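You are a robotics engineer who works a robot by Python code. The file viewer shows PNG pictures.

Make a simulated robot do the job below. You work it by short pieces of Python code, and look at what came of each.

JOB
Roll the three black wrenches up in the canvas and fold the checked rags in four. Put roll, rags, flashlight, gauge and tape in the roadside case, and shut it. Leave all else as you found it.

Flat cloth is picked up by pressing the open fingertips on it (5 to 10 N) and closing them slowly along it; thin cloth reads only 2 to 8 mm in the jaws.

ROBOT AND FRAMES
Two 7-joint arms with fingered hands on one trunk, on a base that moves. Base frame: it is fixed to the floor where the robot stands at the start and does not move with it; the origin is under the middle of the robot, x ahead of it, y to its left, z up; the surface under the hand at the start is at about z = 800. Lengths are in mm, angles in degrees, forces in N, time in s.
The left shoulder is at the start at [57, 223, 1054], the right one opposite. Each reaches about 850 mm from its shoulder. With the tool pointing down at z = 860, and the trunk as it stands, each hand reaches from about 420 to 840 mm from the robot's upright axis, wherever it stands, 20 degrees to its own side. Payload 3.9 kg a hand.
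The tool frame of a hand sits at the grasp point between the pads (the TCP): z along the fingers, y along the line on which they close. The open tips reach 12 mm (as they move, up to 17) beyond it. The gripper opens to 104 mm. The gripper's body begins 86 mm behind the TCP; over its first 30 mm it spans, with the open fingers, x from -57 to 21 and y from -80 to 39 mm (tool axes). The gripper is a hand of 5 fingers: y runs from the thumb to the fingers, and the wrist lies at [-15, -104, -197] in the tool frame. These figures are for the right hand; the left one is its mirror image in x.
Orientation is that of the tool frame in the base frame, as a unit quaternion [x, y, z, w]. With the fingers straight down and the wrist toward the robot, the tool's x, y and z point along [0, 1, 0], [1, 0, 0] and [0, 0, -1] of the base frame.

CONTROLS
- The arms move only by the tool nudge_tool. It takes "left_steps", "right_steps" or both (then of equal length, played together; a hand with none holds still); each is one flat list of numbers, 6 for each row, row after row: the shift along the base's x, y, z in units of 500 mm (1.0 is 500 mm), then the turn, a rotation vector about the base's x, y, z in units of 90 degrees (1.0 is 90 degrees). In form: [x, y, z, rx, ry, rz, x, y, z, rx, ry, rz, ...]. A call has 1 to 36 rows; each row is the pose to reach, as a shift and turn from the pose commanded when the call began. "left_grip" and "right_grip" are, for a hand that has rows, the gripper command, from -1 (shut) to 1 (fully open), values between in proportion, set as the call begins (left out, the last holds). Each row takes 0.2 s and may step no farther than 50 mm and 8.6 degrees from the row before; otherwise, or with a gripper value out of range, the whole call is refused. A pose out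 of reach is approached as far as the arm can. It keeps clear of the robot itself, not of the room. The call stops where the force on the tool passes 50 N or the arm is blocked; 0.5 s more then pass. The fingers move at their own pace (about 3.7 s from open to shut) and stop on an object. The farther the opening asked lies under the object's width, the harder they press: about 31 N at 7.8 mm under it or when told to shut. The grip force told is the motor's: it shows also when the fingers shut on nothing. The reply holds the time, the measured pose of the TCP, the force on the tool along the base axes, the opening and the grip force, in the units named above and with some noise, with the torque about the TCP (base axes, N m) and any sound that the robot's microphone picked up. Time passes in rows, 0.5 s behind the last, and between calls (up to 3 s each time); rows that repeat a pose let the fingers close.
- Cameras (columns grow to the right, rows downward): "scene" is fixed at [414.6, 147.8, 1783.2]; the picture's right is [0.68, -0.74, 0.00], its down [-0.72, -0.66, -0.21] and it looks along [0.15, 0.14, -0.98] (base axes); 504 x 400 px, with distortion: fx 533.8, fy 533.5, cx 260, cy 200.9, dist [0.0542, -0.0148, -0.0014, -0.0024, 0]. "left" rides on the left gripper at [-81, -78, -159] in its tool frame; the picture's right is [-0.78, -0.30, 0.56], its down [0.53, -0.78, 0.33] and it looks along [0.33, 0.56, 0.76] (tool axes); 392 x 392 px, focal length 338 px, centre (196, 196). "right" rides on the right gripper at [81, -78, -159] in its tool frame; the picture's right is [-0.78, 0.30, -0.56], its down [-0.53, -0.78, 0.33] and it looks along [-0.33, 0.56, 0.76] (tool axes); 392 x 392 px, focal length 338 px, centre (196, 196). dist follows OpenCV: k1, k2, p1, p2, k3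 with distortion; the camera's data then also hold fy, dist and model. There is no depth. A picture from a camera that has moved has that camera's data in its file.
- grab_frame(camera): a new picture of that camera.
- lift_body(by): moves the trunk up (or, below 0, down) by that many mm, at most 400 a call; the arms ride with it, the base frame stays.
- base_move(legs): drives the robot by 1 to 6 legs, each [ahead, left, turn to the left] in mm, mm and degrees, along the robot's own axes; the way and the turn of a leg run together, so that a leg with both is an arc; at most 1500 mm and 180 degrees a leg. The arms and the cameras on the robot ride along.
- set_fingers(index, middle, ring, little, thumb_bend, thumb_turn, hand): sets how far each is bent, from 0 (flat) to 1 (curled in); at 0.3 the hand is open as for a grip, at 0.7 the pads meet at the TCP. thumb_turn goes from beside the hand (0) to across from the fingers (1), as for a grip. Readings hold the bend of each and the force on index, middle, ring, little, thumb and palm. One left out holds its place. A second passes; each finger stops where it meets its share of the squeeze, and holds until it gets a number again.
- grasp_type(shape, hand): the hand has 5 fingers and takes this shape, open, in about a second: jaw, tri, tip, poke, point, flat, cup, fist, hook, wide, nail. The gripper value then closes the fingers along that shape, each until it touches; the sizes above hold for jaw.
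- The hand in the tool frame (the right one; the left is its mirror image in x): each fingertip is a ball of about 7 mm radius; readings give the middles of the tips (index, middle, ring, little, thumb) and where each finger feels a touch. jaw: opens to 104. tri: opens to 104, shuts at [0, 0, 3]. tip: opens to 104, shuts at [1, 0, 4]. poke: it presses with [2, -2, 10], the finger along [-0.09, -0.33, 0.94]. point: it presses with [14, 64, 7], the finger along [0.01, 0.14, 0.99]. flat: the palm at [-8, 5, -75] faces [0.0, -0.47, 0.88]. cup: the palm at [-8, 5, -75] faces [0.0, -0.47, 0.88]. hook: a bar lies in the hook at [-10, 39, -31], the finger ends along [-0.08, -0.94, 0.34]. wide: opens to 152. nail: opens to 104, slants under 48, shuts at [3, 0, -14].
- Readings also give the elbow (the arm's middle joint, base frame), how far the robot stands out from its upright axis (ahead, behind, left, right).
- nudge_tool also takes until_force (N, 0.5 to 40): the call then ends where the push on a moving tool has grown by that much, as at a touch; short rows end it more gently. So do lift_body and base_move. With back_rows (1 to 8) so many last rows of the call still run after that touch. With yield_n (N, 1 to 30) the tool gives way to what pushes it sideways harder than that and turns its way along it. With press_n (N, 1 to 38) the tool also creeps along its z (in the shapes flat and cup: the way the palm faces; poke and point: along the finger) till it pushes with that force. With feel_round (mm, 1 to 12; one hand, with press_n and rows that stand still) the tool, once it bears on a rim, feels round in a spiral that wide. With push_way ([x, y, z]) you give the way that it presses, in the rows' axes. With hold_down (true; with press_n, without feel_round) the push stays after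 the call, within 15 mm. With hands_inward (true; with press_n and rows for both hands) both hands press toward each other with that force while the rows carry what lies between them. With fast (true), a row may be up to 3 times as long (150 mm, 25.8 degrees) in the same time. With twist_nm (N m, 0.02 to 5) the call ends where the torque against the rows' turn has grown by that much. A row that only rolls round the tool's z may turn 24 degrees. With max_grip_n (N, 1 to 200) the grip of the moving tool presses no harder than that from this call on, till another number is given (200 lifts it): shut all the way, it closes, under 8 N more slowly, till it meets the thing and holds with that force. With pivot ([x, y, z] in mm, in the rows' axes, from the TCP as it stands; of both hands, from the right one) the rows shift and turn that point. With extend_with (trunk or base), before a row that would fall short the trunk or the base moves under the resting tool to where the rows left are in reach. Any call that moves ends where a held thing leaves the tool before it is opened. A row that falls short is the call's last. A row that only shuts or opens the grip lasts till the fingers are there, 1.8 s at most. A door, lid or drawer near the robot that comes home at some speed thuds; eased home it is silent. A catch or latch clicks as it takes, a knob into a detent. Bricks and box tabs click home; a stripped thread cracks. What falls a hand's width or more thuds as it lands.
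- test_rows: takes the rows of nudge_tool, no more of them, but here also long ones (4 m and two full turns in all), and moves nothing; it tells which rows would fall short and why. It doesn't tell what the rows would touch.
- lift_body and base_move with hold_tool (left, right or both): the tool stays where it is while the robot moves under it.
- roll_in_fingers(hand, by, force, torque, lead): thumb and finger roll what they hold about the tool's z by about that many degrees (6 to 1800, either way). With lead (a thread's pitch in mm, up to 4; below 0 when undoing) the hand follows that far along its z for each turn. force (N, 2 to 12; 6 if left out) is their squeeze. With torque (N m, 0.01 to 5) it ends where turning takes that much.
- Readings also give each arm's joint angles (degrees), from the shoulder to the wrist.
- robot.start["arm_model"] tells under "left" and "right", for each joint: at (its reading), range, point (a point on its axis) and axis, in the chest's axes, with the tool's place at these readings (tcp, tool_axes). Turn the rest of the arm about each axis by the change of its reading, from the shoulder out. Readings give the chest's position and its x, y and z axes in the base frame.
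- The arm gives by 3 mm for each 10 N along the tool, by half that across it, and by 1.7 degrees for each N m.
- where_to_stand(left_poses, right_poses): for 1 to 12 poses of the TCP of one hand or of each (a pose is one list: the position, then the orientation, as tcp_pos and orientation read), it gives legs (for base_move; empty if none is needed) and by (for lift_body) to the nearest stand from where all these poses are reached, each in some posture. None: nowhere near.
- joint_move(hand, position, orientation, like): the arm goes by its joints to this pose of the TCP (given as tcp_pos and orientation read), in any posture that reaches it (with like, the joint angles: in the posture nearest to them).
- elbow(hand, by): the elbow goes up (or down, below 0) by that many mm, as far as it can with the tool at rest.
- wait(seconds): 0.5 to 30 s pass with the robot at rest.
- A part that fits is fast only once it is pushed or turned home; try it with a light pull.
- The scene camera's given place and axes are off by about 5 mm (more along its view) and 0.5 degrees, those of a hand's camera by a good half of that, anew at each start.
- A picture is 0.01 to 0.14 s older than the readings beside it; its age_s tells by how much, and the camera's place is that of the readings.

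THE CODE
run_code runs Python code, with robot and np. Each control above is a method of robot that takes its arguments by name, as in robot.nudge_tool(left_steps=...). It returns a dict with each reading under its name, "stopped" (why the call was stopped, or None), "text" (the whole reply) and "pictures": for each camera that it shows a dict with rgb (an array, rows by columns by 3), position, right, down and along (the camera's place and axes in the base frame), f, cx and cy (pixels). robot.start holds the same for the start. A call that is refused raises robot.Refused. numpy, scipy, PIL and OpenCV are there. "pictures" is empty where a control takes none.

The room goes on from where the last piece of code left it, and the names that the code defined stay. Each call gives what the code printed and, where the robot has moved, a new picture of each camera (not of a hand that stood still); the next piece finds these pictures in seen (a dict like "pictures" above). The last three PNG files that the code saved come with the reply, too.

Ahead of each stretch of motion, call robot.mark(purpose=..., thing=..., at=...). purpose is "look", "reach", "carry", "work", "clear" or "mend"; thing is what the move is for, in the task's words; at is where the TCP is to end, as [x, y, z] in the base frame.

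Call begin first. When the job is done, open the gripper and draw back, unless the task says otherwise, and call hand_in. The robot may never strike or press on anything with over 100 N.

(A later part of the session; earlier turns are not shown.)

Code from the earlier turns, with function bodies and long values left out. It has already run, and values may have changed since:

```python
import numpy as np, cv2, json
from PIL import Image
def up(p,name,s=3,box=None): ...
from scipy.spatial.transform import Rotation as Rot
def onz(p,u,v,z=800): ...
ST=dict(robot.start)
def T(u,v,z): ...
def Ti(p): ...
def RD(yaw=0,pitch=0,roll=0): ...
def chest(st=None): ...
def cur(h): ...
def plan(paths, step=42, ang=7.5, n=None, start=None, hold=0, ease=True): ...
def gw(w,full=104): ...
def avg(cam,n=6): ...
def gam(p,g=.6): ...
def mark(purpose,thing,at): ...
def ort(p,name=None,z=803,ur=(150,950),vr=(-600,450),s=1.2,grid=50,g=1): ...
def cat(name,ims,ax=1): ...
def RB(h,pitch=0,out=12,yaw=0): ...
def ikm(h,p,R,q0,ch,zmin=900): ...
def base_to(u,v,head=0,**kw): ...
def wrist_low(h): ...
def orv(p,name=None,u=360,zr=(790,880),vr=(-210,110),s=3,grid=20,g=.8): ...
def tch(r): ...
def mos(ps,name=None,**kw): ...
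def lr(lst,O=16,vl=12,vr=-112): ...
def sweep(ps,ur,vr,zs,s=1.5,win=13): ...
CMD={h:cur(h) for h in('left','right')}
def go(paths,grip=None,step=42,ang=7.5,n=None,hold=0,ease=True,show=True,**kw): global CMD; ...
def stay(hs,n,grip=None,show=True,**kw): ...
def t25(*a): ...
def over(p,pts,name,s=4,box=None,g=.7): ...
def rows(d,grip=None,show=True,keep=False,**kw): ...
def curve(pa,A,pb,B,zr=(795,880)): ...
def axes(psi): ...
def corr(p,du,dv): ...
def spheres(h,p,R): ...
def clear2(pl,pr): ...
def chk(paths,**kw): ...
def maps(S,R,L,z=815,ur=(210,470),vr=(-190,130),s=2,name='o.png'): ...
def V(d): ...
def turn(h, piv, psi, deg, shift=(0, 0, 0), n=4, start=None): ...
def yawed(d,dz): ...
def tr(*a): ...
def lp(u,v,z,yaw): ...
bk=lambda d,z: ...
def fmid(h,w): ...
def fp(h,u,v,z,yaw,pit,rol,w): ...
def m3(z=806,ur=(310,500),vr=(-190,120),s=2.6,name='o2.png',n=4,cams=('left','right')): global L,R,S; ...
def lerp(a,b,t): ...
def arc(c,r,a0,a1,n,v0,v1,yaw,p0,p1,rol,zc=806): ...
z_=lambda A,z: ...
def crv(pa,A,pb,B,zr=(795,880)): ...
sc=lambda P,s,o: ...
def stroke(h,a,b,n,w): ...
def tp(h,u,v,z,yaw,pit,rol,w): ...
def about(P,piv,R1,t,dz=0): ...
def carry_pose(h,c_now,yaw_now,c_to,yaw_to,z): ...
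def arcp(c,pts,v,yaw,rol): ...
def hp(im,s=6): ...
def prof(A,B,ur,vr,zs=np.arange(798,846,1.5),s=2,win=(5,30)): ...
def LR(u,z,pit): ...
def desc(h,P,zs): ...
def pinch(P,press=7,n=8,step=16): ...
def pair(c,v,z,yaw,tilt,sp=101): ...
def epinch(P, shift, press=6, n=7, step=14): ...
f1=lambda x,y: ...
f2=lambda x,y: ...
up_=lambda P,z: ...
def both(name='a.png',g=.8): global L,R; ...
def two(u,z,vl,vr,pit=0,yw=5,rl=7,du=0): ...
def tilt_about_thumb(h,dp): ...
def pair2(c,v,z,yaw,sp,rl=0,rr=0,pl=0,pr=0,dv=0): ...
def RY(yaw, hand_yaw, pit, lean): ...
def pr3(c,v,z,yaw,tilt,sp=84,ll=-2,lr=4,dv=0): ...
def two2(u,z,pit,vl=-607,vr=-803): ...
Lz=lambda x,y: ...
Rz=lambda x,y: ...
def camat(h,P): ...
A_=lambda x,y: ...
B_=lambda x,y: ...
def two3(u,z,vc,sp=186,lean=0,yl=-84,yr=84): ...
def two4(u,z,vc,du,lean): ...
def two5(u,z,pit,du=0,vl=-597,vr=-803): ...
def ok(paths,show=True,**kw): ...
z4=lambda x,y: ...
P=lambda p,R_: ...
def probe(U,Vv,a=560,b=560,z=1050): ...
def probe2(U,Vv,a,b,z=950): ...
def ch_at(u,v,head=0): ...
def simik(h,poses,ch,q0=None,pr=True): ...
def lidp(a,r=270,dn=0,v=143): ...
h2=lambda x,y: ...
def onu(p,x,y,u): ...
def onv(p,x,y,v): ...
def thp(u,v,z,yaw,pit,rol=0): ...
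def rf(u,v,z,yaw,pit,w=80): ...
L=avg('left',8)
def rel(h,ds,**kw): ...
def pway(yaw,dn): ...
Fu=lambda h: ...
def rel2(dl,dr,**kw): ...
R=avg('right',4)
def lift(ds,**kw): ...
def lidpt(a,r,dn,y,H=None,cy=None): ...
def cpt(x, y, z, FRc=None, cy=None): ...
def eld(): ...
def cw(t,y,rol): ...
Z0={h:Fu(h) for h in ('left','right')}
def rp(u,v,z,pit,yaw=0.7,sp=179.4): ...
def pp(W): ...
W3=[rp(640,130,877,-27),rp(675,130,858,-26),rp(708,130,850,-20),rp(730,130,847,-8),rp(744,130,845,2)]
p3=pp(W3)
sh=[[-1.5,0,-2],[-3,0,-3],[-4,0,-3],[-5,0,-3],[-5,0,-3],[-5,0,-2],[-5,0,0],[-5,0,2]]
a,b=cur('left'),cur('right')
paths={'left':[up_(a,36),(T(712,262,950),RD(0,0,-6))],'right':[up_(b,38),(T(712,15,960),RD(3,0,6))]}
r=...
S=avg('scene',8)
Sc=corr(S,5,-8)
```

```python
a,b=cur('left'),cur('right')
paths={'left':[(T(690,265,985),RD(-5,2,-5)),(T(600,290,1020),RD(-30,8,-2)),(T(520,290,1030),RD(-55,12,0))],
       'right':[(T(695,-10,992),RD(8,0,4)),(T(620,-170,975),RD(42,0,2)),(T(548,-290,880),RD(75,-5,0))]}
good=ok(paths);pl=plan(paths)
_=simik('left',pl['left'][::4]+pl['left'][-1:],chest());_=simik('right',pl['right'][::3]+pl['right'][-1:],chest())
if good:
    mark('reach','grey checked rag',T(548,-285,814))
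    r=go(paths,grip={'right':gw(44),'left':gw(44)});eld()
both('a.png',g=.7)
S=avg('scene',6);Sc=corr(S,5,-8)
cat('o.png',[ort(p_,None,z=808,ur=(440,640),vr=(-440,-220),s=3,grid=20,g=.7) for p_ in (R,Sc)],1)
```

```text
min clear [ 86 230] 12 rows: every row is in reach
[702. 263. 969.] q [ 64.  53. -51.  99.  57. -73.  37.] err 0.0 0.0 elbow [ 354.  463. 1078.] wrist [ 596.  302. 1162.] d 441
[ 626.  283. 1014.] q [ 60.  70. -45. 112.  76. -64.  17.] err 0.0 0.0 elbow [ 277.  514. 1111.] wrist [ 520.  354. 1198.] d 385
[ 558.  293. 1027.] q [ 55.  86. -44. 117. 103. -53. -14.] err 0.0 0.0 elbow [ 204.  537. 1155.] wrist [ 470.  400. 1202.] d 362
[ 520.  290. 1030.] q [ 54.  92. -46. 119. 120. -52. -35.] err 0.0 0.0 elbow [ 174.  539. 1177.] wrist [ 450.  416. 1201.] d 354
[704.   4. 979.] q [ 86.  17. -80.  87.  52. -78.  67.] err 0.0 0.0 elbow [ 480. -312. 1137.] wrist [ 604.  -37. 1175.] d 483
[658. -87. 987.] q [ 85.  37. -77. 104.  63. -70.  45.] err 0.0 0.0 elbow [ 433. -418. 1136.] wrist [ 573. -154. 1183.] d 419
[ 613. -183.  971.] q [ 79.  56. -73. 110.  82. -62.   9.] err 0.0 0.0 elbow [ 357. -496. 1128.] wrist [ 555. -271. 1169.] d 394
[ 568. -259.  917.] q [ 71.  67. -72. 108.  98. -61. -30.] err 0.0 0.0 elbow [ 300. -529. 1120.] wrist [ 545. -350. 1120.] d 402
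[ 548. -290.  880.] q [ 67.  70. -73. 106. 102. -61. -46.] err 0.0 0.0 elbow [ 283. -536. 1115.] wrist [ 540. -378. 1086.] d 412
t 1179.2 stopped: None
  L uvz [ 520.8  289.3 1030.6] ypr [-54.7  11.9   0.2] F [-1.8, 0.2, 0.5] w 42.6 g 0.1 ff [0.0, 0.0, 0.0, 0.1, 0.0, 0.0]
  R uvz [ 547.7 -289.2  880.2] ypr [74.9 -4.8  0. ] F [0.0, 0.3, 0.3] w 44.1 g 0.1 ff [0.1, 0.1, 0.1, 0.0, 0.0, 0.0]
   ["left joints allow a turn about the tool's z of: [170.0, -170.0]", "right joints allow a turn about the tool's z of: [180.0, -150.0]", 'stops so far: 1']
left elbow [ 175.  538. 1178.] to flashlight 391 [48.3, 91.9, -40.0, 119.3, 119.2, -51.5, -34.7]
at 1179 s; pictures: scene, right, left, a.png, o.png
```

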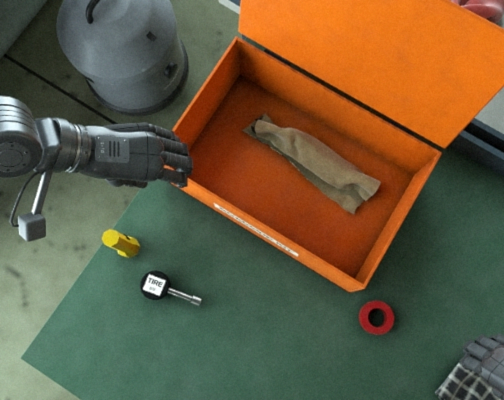

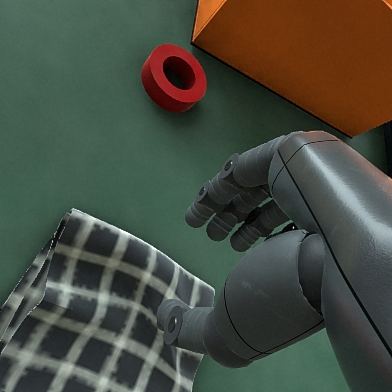

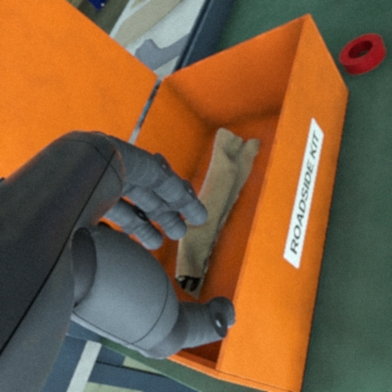

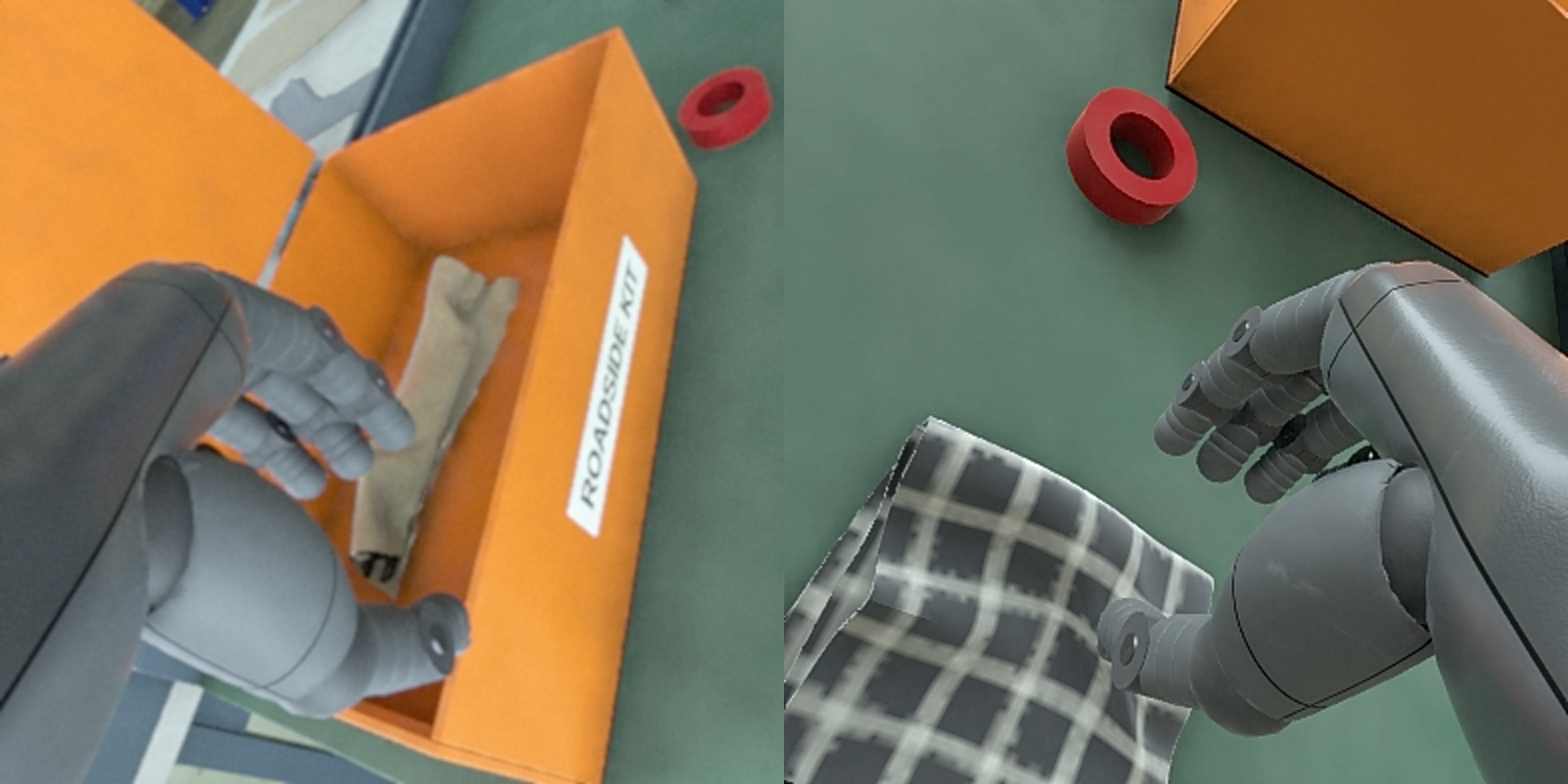

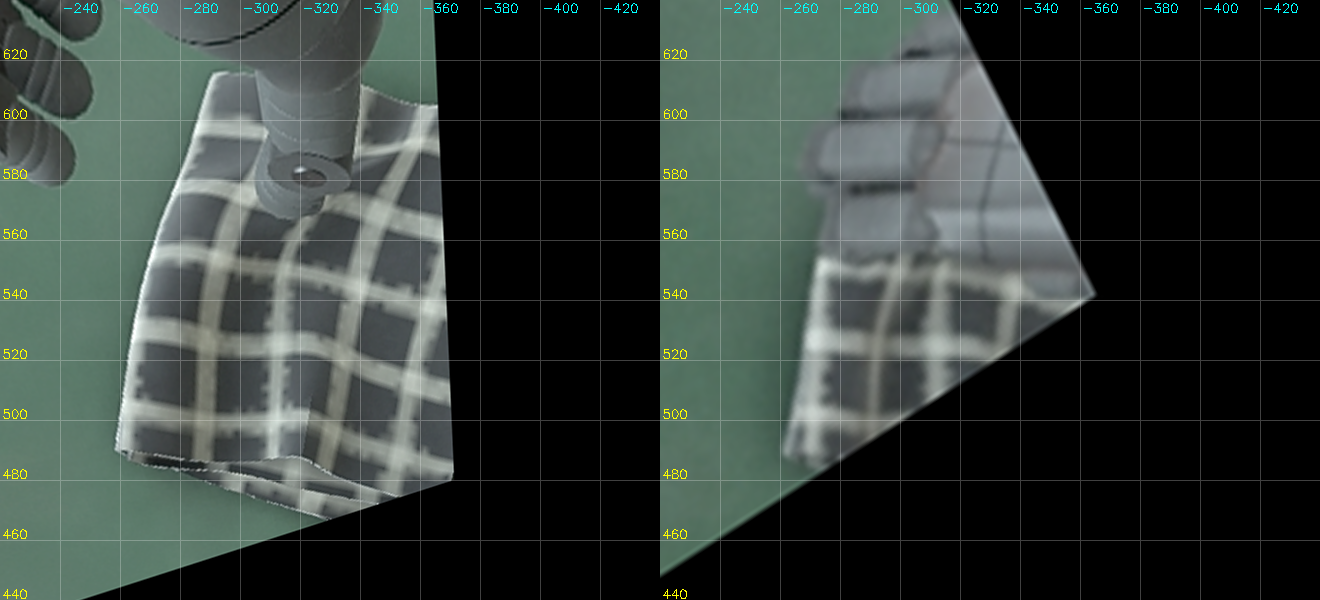

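```python
L=avg('left',10);S=avg('scene',10);Sc=corr(S,5,-8)
A=cv2.resize(gam(L,.55)['rgb'][245:305,165:225],None,fx=12,fy=12,interpolation=cv2.INTER_CUBIC)
B=cv2.resize(gam(S,.5)['rgb'][100:160,235:295],None,fx=12,fy=12,interpolation=cv2.INTER_CUBIC)
cat('z.png',[A,B])
Image.fromarray(ort(Sc,None,z=818,ur=(660,820),vr=(-50,340),s=3.5,grid=20,g=.55)).save('o.png')
for z in (806,815,825): print(z,[Ti(onz(R,*h2(x-784,y),z)).round(1)[:2].tolist() for x,y in [(930,418),(1085,495),(1212,580)]])
print(Ti(R['position']))
```

```text
806 [[490.6, -258.6], [553.5, -270.8], [616.3, -291.5]]
815 [[489.2, -261.3], [549.7, -273.0], [610.2, -293.0]]
825 [[487.6, -264.4], [545.5, -275.6], [603.4, -294.7]]
[ 453.5 -331.3 1045.2]
at 1179 s; pictures: z.png, o.png
```

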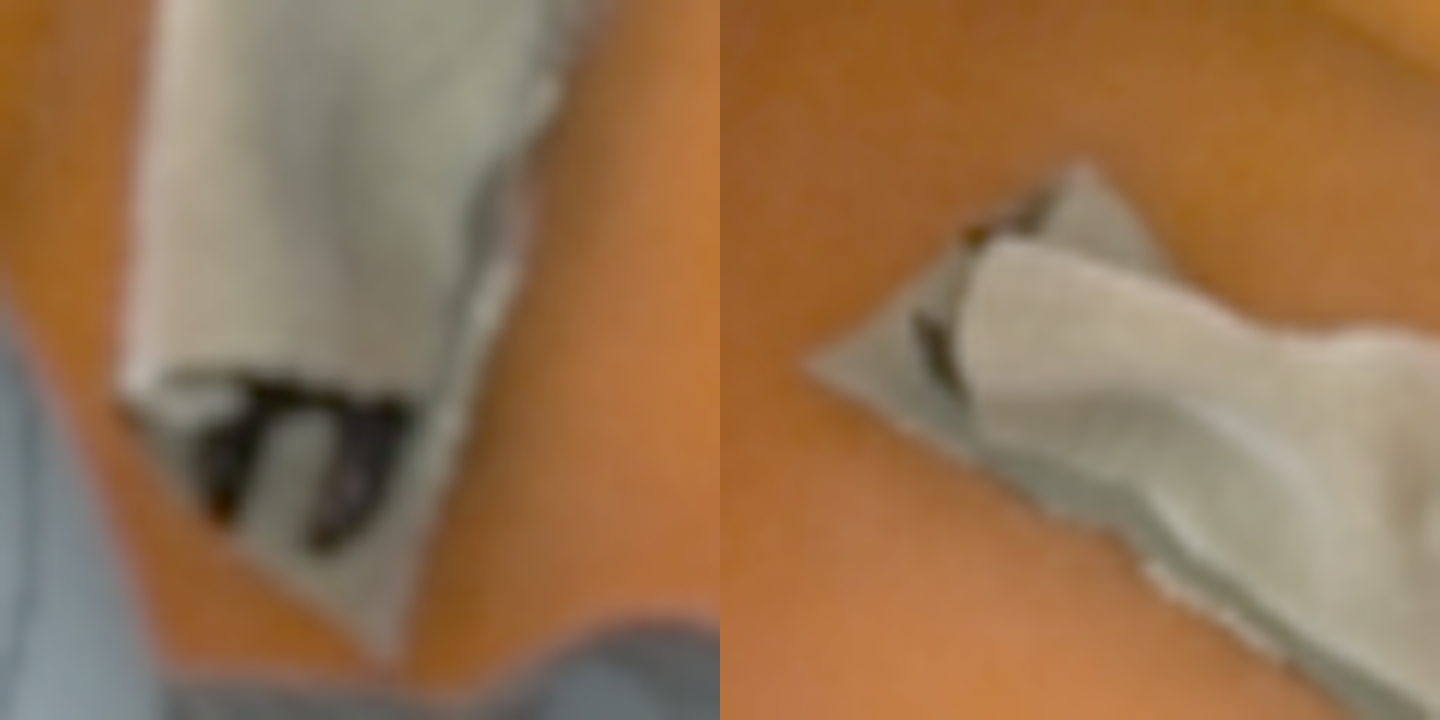

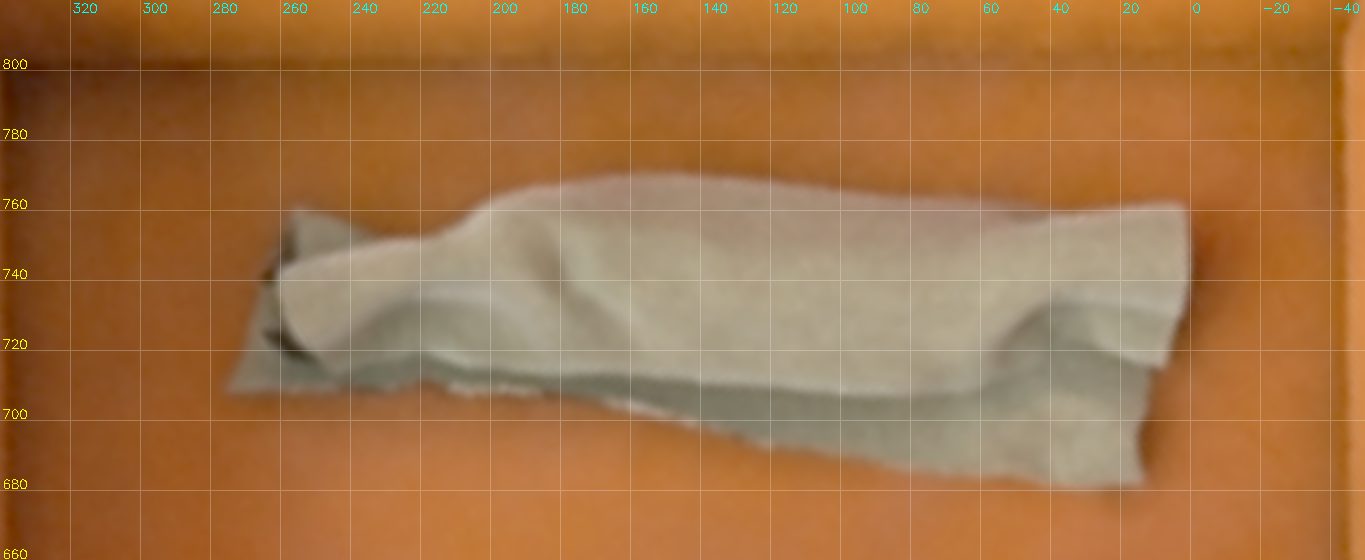

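```python
def fold_pose(h,mid,yaw,inside=34,w=44,pit=-6,zf=808.3):
    e=np.array([np.cos(np.radians(yaw)),np.sin(np.radians(yaw))]);R_=RD(yaw,pit,0)
    f=np.array(ST[h+'_fingertips']);th=R_.apply(f[4]);lo=R_.apply(f[:3])[:,2].min()
    t=np.array(mid)-e*inside;p=T(t[0],t[1],0)-th;p[2]=zf-lo
    return (p,R_),V([-e[0],-e[1],0])*w/2
Pg,sh=fold_pose('right',(550,-273),78)
print(Ti(Pg[0]))
r=epinch({'right':Pg},{'right':sh},press=4)
print(ST['right_fingertips'])
CMD['right']=b=cur('right')
mark('carry','grey checked rag',T(690,148,835))
r=go({'right':[(b[0]+V([-2,-10,25]),b[1]),(b[0]+V([-5,-25,55]),b[1])]},step=16)
print(ST['right_fingertips'][4])
R=avg('right',4);S=avg('scene',4)
up(gam(R,.7),'a.png',3);up(gam(S,.7),'z.png',8,(400,300,504,400))
```

```text
[ 548.4 -277.4  815.5]
right [[548.2, -248.9, 807.1], [565.3, -252.4, 807.4], [543.4, -306.1, 814.3]]
t 1184.0 stopped: None
  L uvz [ 520.4  289.8 1029.9] ypr [-54.7  11.9   0.2] F [-1.9, 0.4, 0.2] w 42.6 g 0.1 ff [0.0, 0.0, 0.0, 0.0, 0.0, 0.0]
  R uvz [ 544.1 -298.5  813.8] ypr [78.  -5.8 -0.3] F [0.4, 1.2, 3.9] w 0.0 g 21.8 ff [0.1, 0.0, 0.1, 0.1, 0.0, 0.1]
   ["right joints allow a turn about the tool's z of: [180.0, -150.0]", 'stops so far: 1']
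[[5.0, 6.2, 4.9], [-11.1, 2.6, 4.2], [-28.2, 0.3, 0.5], [-42.2, 0.7, -12.4], [0.1, -14.4, 3.8]]
t 1185.4 stopped: None
  L uvz [ 520.5  289.4 1030. ] ypr [-54.7  11.9   0.2] F [-2.0, 0.4, 0.3] w 42.6 g 0.0 ff [0.1, 0.0, 0.0, 0.1, 0.0, 0.0]
  R uvz [ 539.  -325.   867.4] ypr [78.  -5.8 -0.3] F [0.3, 0.1, 0.2] w 0.0 g 31.2 ff [0.0, 0.1, 0.0, 0.0, 0.0, 0.1]
   ["right joints allow a turn about the tool's z of: [190.0, -150.0]", 'stops so far: 1']
[-1.2, -10.3, 3.8]
at 1186 s; pictures: scene, right, a.png, z.png
```

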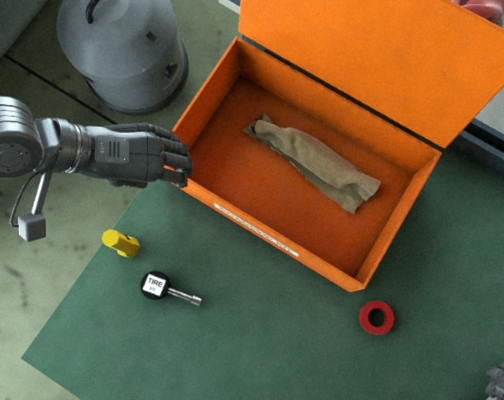

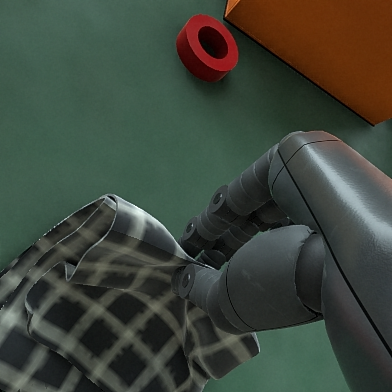

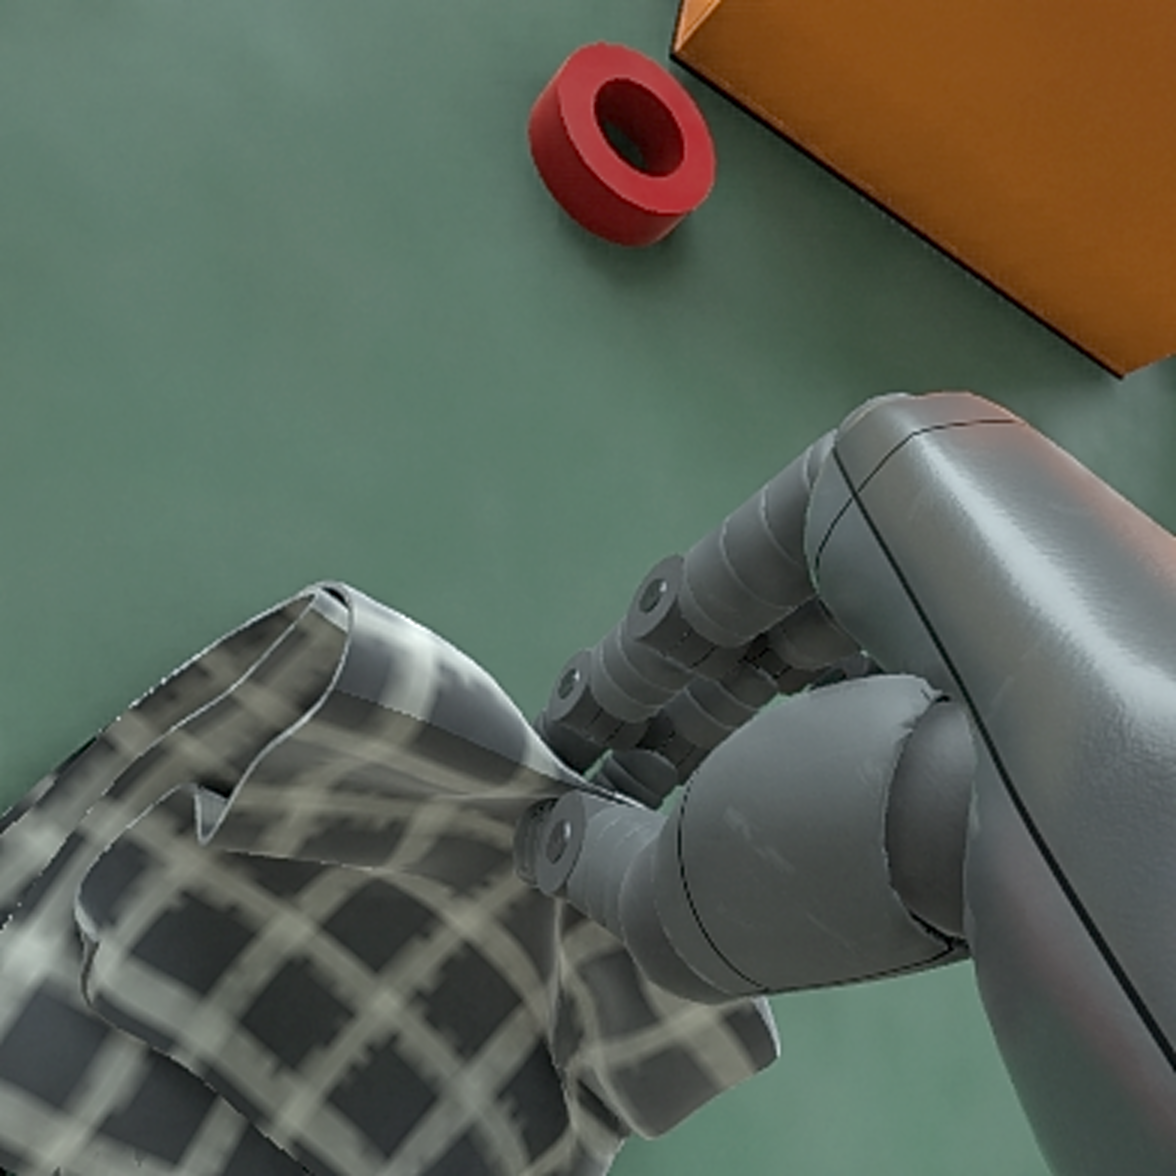

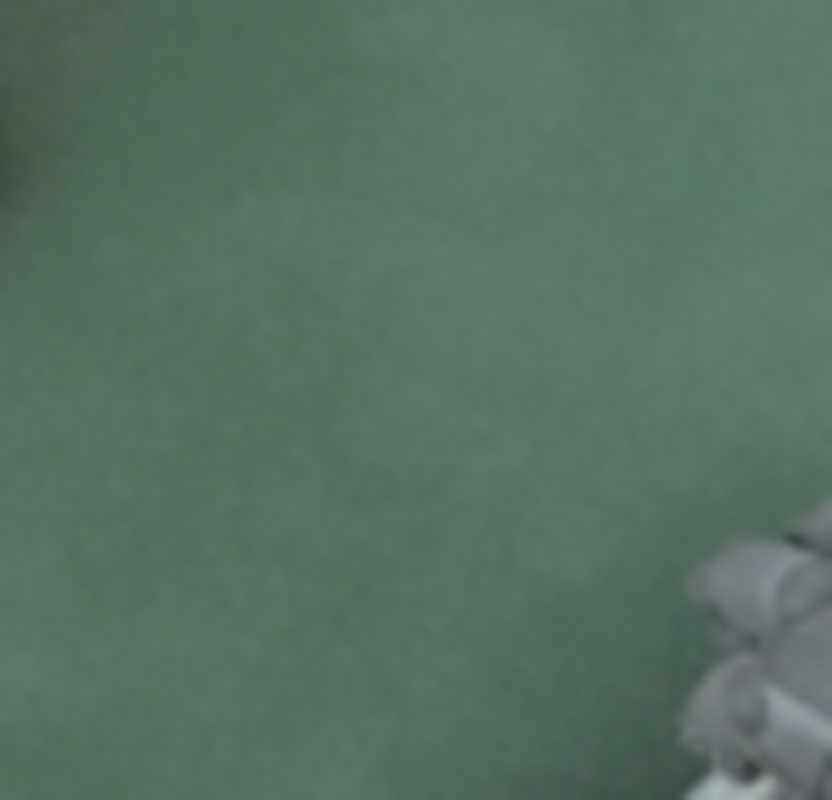

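```python
b=cur('right')
paths={'right':[(T(538,-335,915),RD(76,-6,0)),(T(535,-300,985),RD(62,-8,0)),(T(530,-150,1050),RD(30,-14,0)),(T(545,20,1070),RD(8,-20,0))]}
if ok(paths,step=34):
    _=simik('right',plan(paths,step=80,ang=20)['right'],chest())
    r=go(paths,step=34,hold=2)
print(ST['right_fingertips'][4])
both('a.png',g=.7);S=avg('scene',6);up(gam(S,.7),'z.png',6,(250,180,450,350))
```

```text
min clear [178 211] 15 rows: every row is in reach
[ 538. -335.  913.] q [ 71.  75. -73. 105. 108. -67. -53.] err 0.0 0.0 elbow [ 259. -548. 1134.] wrist [ 533. -419. 1120.] d 417
[ 535. -303.  982.] q [ 79.  74. -70. 113. 102. -72. -26.] err 0.0 0.0 elbow [ 266. -547. 1149.] wrist [ 514. -378. 1192.] d 381
[ 531. -238. 1024.] q [ 87.  65. -70. 120.  93. -78.   8.] err 0.0 0.0 elbow [ 315. -526. 1159.] wrist [ 498. -297. 1237.] d 350
[ 530. -164. 1047.] q [ 94.  50. -73. 121.  86. -87.  38.] err 0.0 0.0 elbow [ 383. -477. 1179.] wrist [ 491. -207. 1263.] d 346
[ 534.  -88. 1061.] q [ 99.  34. -76. 115.  85. -93.  58.] err 0.0 0.0 elbow [ 439. -406. 1202.] wrist [ 498. -119. 1279.] d 375
[ 541.  -11. 1069.] q [101.  19. -78. 103.  85. -97.  72.] err 0.0 0.0 elbow [ 472. -325. 1220.] wrist [ 511.  -33. 1289.] d 423
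[ 545.   20. 1070.] q [102.  13. -79.  98.  85. -98.  75.] err 0.0 0.0 elbow [ 479. -292. 1225.] wrist [ 517.    1. 1291.] d 446
t 1189.7 stopped: None
  L uvz [ 521.2  290.4 1029.5] ypr [-54.7  11.9   0.2] F [-1.9, 0.3, 0.7] w 42.6 g 0.0 ff [0.1, 0.0, 0.0, 0.0, 0.1, 0.1]
  R uvz [ 544.7   20.3 1068.8] ypr [  8.1 -20.2   0.3] F [0.3, 0.4, 0.0] w 0.0 g 31.3 ff [0.0, 0.1, 0.0, 0.0, 0.0, 0.0]
   ["right joints allow a turn about the tool's z of: [90.0, -140.0]", 'stops so far: 1']
[-0.1, -7.6, 2.1]
at 1190 s; pictures: scene, right, a.png, z.png
```

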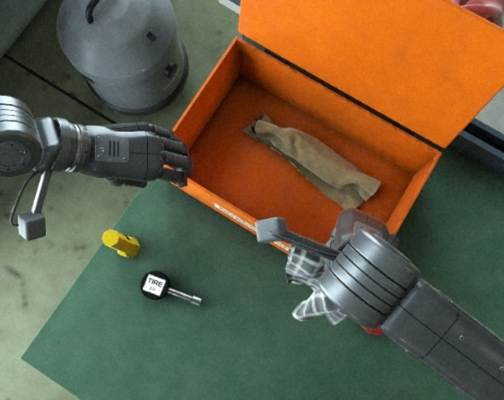

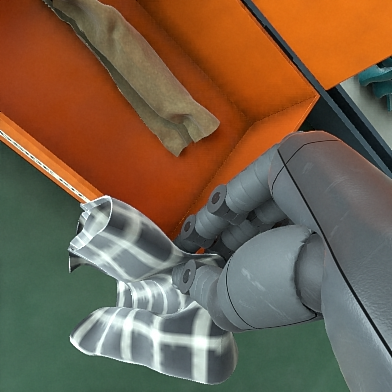

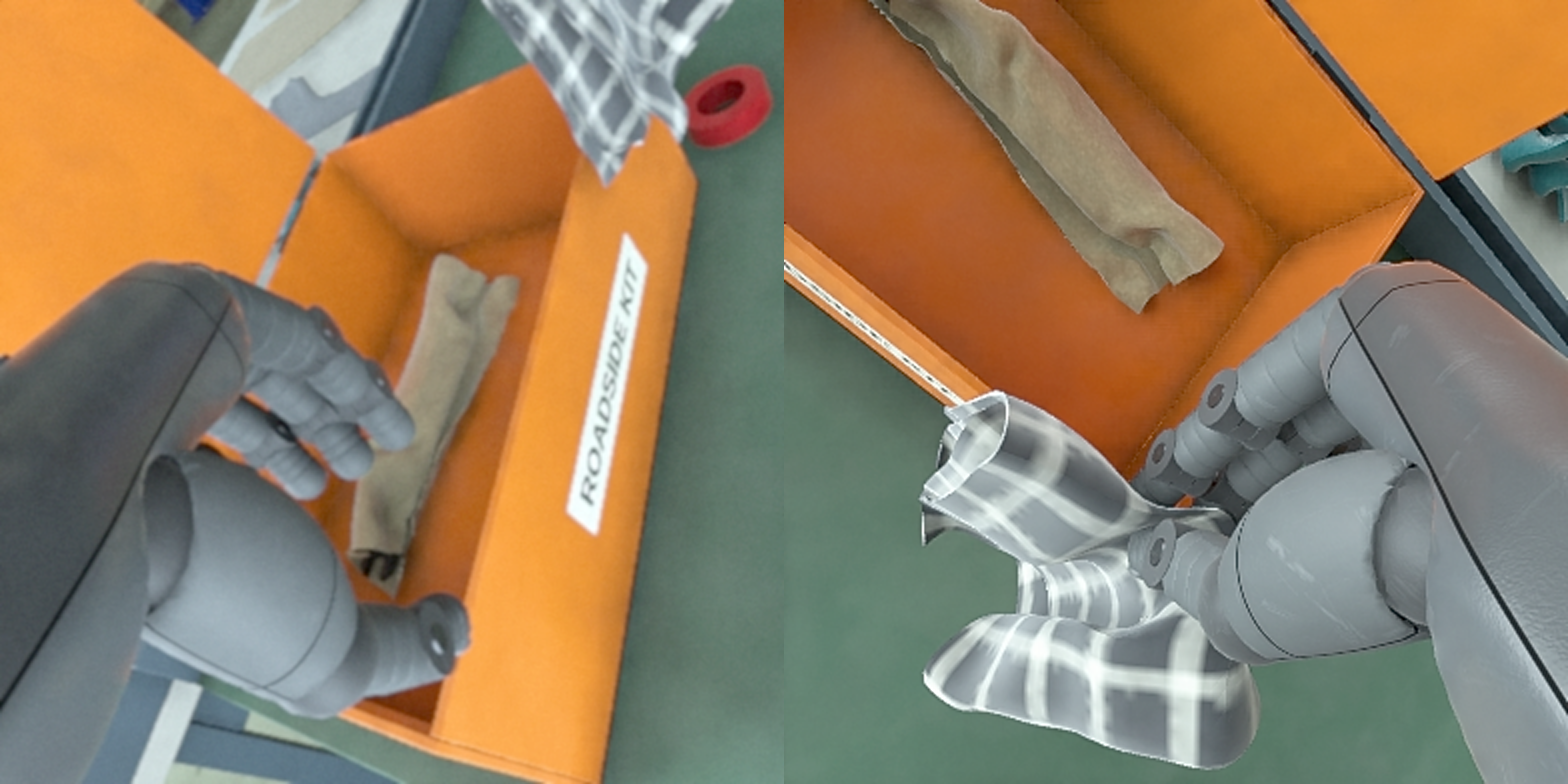

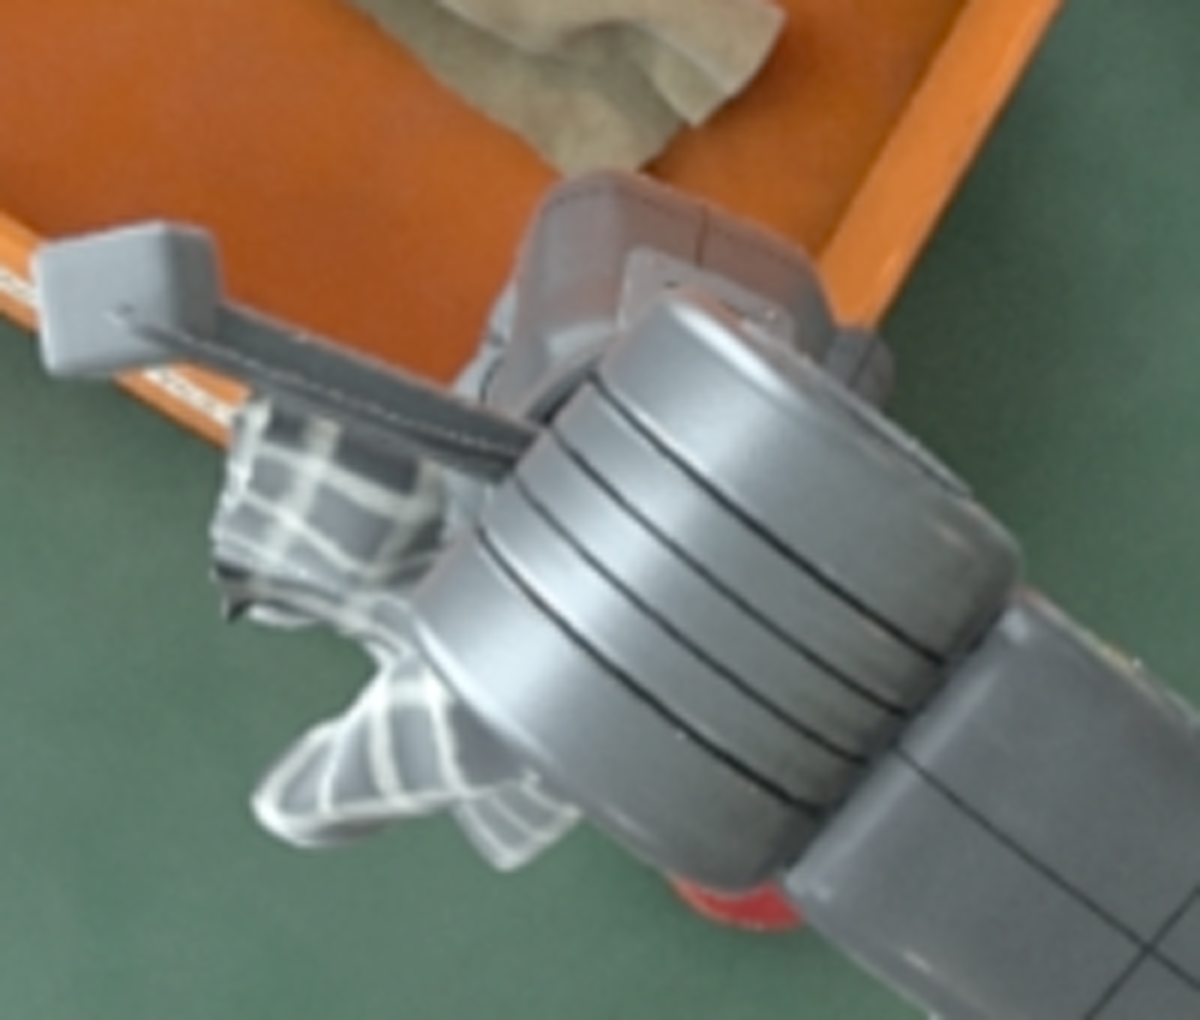

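```python
Sc=corr(S,5,-8)
z6=lambda x,y:(250+(x+.5)/6-.5,180+(y+.5)/6-.5)
r2=lambda x,y:h2(x-784,y)
print('lower near corner',tr((R,*r2(924,680)),(Sc,*z6(255,805))))
print('2nd scene corner vs R',tr((R,*r2(1225,765)),(Sc,*z6(505,865))))
print('left wing top',tr((R,*r2(1000,395)),(Sc,*z6(255,400))))
print('left wing low',tr((R,*r2(923,543)),(Sc,*z6(228,615)),(L,*h2(607,183))),tr((R,*r2(923,543)),(L,*h2(607,183))))
for z in (1060,1040,1020): print(z,Ti(onz(R,*r2(1230,765),z)).round(),Ti(onz(R,*r2(1258,700),z)).round())
up(gam(R,.8),'a.png',5,(40,170,280,392));up(gam(L,.8),'z.png',7,(230,0,392,110))
print(ST['right_fingertips'],ST['right_bend'])
```

```text
lower near corner (array([462.4,  24.8, 993.5]), [1.6, 1.6])
2nd scene corner vs R (array([ 490.7,  -26.1, 1082.4]), [12.3, 12.3])
left wing top (array([ 543.2,   74.4, 1041.3]), [2.8, 2.8])
left wing low (array([511.6,  59.7, 941.9]), [21.7, 11.9, 33.4]) (array([515.1,  66.3, 947.6]), [27.4, 27.4])
1060 [ 502.  -48. 1060.] [ 522.  -45. 1060.]
1040 [ 500.  -64. 1040.] [ 522.  -60. 1040.]
1020 [ 499.  -79. 1020.] [ 523.  -75. 1020.]
[[6.9, 5.7, 4.2], [-12.8, 2.0, 5.2], [-28.0, -1.0, 1.4], [-42.2, 0.7, -12.4], [-0.1, -7.6, 2.1]] [0.69, 0.71, 0.72, 0.72, 0.7, 1.0]
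at 1190 s; pictures: a.png, z.png
```

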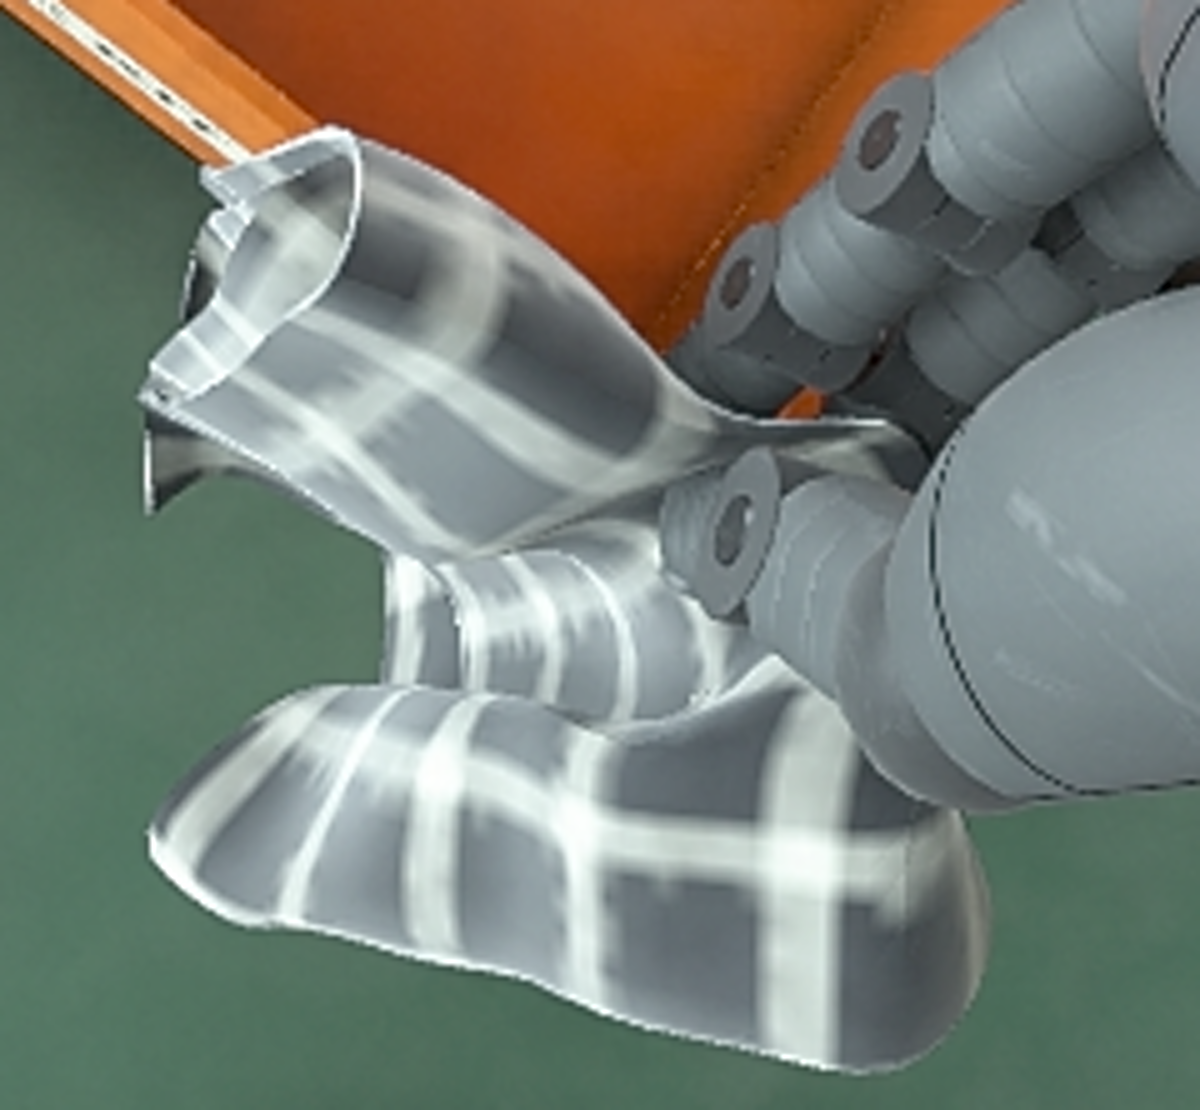

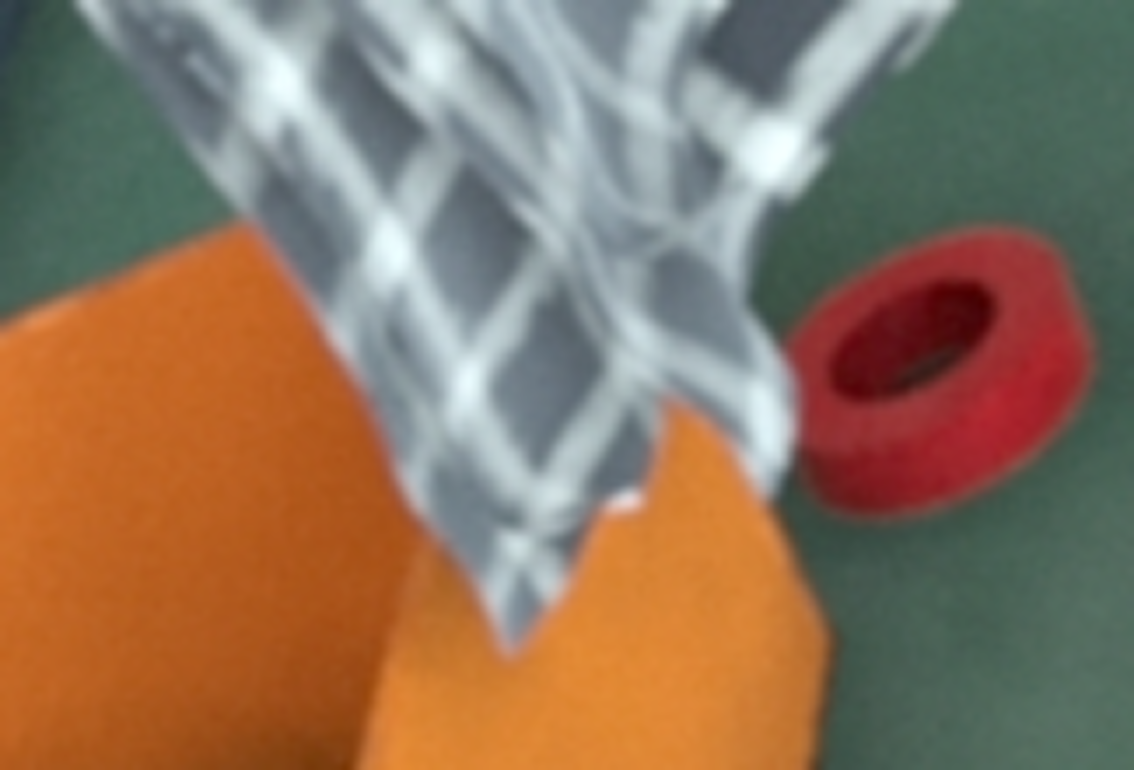

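```python
def RL(yaw,pit,lean): return Rot.from_rotvec(V([0,1,0])*np.radians(lean))*RD(yaw,pit,0)
paths={'right':[(T(595,80,1080),RL(55,-12,-3)),(T(640,135,1040),RL(105,-8,-6)),(T(642,140,955),RL(115,-8,-6))],
       'left':[(T(510,305,1030),RD(-55,12,0)),(T(500,320,1025),RD(-56,13,0)),(T(495,330,1020),RD(-57,14,0))]}
if ok(paths,step=30):
    _=simik('right',plan(paths,step=80,ang=20)['right'],chest())
    mark('carry','grey checked rag',T(640,250,828))
    r=go(paths,step=30,hold=2)
print(ST['right_fingertips'][4])
both('a.png',g=.7);S=avg('scene',6);up(gam(S,.7),'z.png',6,(200,110,400,280))
```

```text
min clear [181 113] 17 rows: every row is in reach
[ 558.   36. 1075.] q [102.  12. -78.  95.  83. -94.  63.] err 0.0 0.0 elbow [ 481. -284. 1223.] wrist [ 526.    7. 1295.] d 455
[ 579.   61. 1080.] q [100.  10. -77.  90.  82. -87.  41.] err 0.0 0.0 elbow [ 484. -271. 1218.] wrist [ 544.   16. 1296.] d 474
[ 599.   85. 1080.] q [ 98.   7. -75.  83.  83. -81.  18.] err 0.0 0.0 elbow [ 486. -255. 1207.] wrist [ 568.   24. 1293.] d 497
[ 621.  110. 1071.] q [ 96.   1. -73.  71.  88. -80. -10.] err 0.0 0.0 elbow [ 488. -222. 1194.] wrist [ 608.   41. 1284.] d 537
[ 638.  131. 1050.] q [ 93.  -6. -71.  57.  93. -81. -38.] err 0.0 0.0 elbow [ 485. -184. 1180.] wrist [ 644.   61. 1262.] d 573
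[642. 139. 986.] q [ 88.  -9. -72.  49.  93. -81. -57.] err 0.0 0.0 elbow [ 481. -163. 1148.] wrist [ 662.   74. 1199.] d 589
[642. 140. 955.] q [ 85. -10. -74.  47.  93. -80. -62.] err 0.0 0.0 elbow [ 479. -158. 1133.] wrist [ 666.   78. 1168.] d 593
t 1194.4 stopped: None
  L uvz [ 494.4  329.6 1020.8] ypr [-57.3  14.3  -0.2] F [-1.8, 0.3, 0.2] w 42.6 g 0.1 ff [0.0, 0.0, 0.1, 0.0, 0.0, 0.0]
  R uvz [642.1 140.  955.4] ypr [115.1 -10.7  -5.5] F [0.4, 0.1, 0.2] w 0.0 g 31.4 ff [0.0, 0.0, 0.1, 0.1, 0.1, 0.0]
   ["left joints allow a turn about the tool's z of: [160.0, -40.0]", "right joints allow a turn about the tool's z of: [150.0, -20.0]", 'stops so far: 1']
[-0.1, -7.6, 2.1]
at 1194 s; pictures: scene, right, left, a.png, z.png
```

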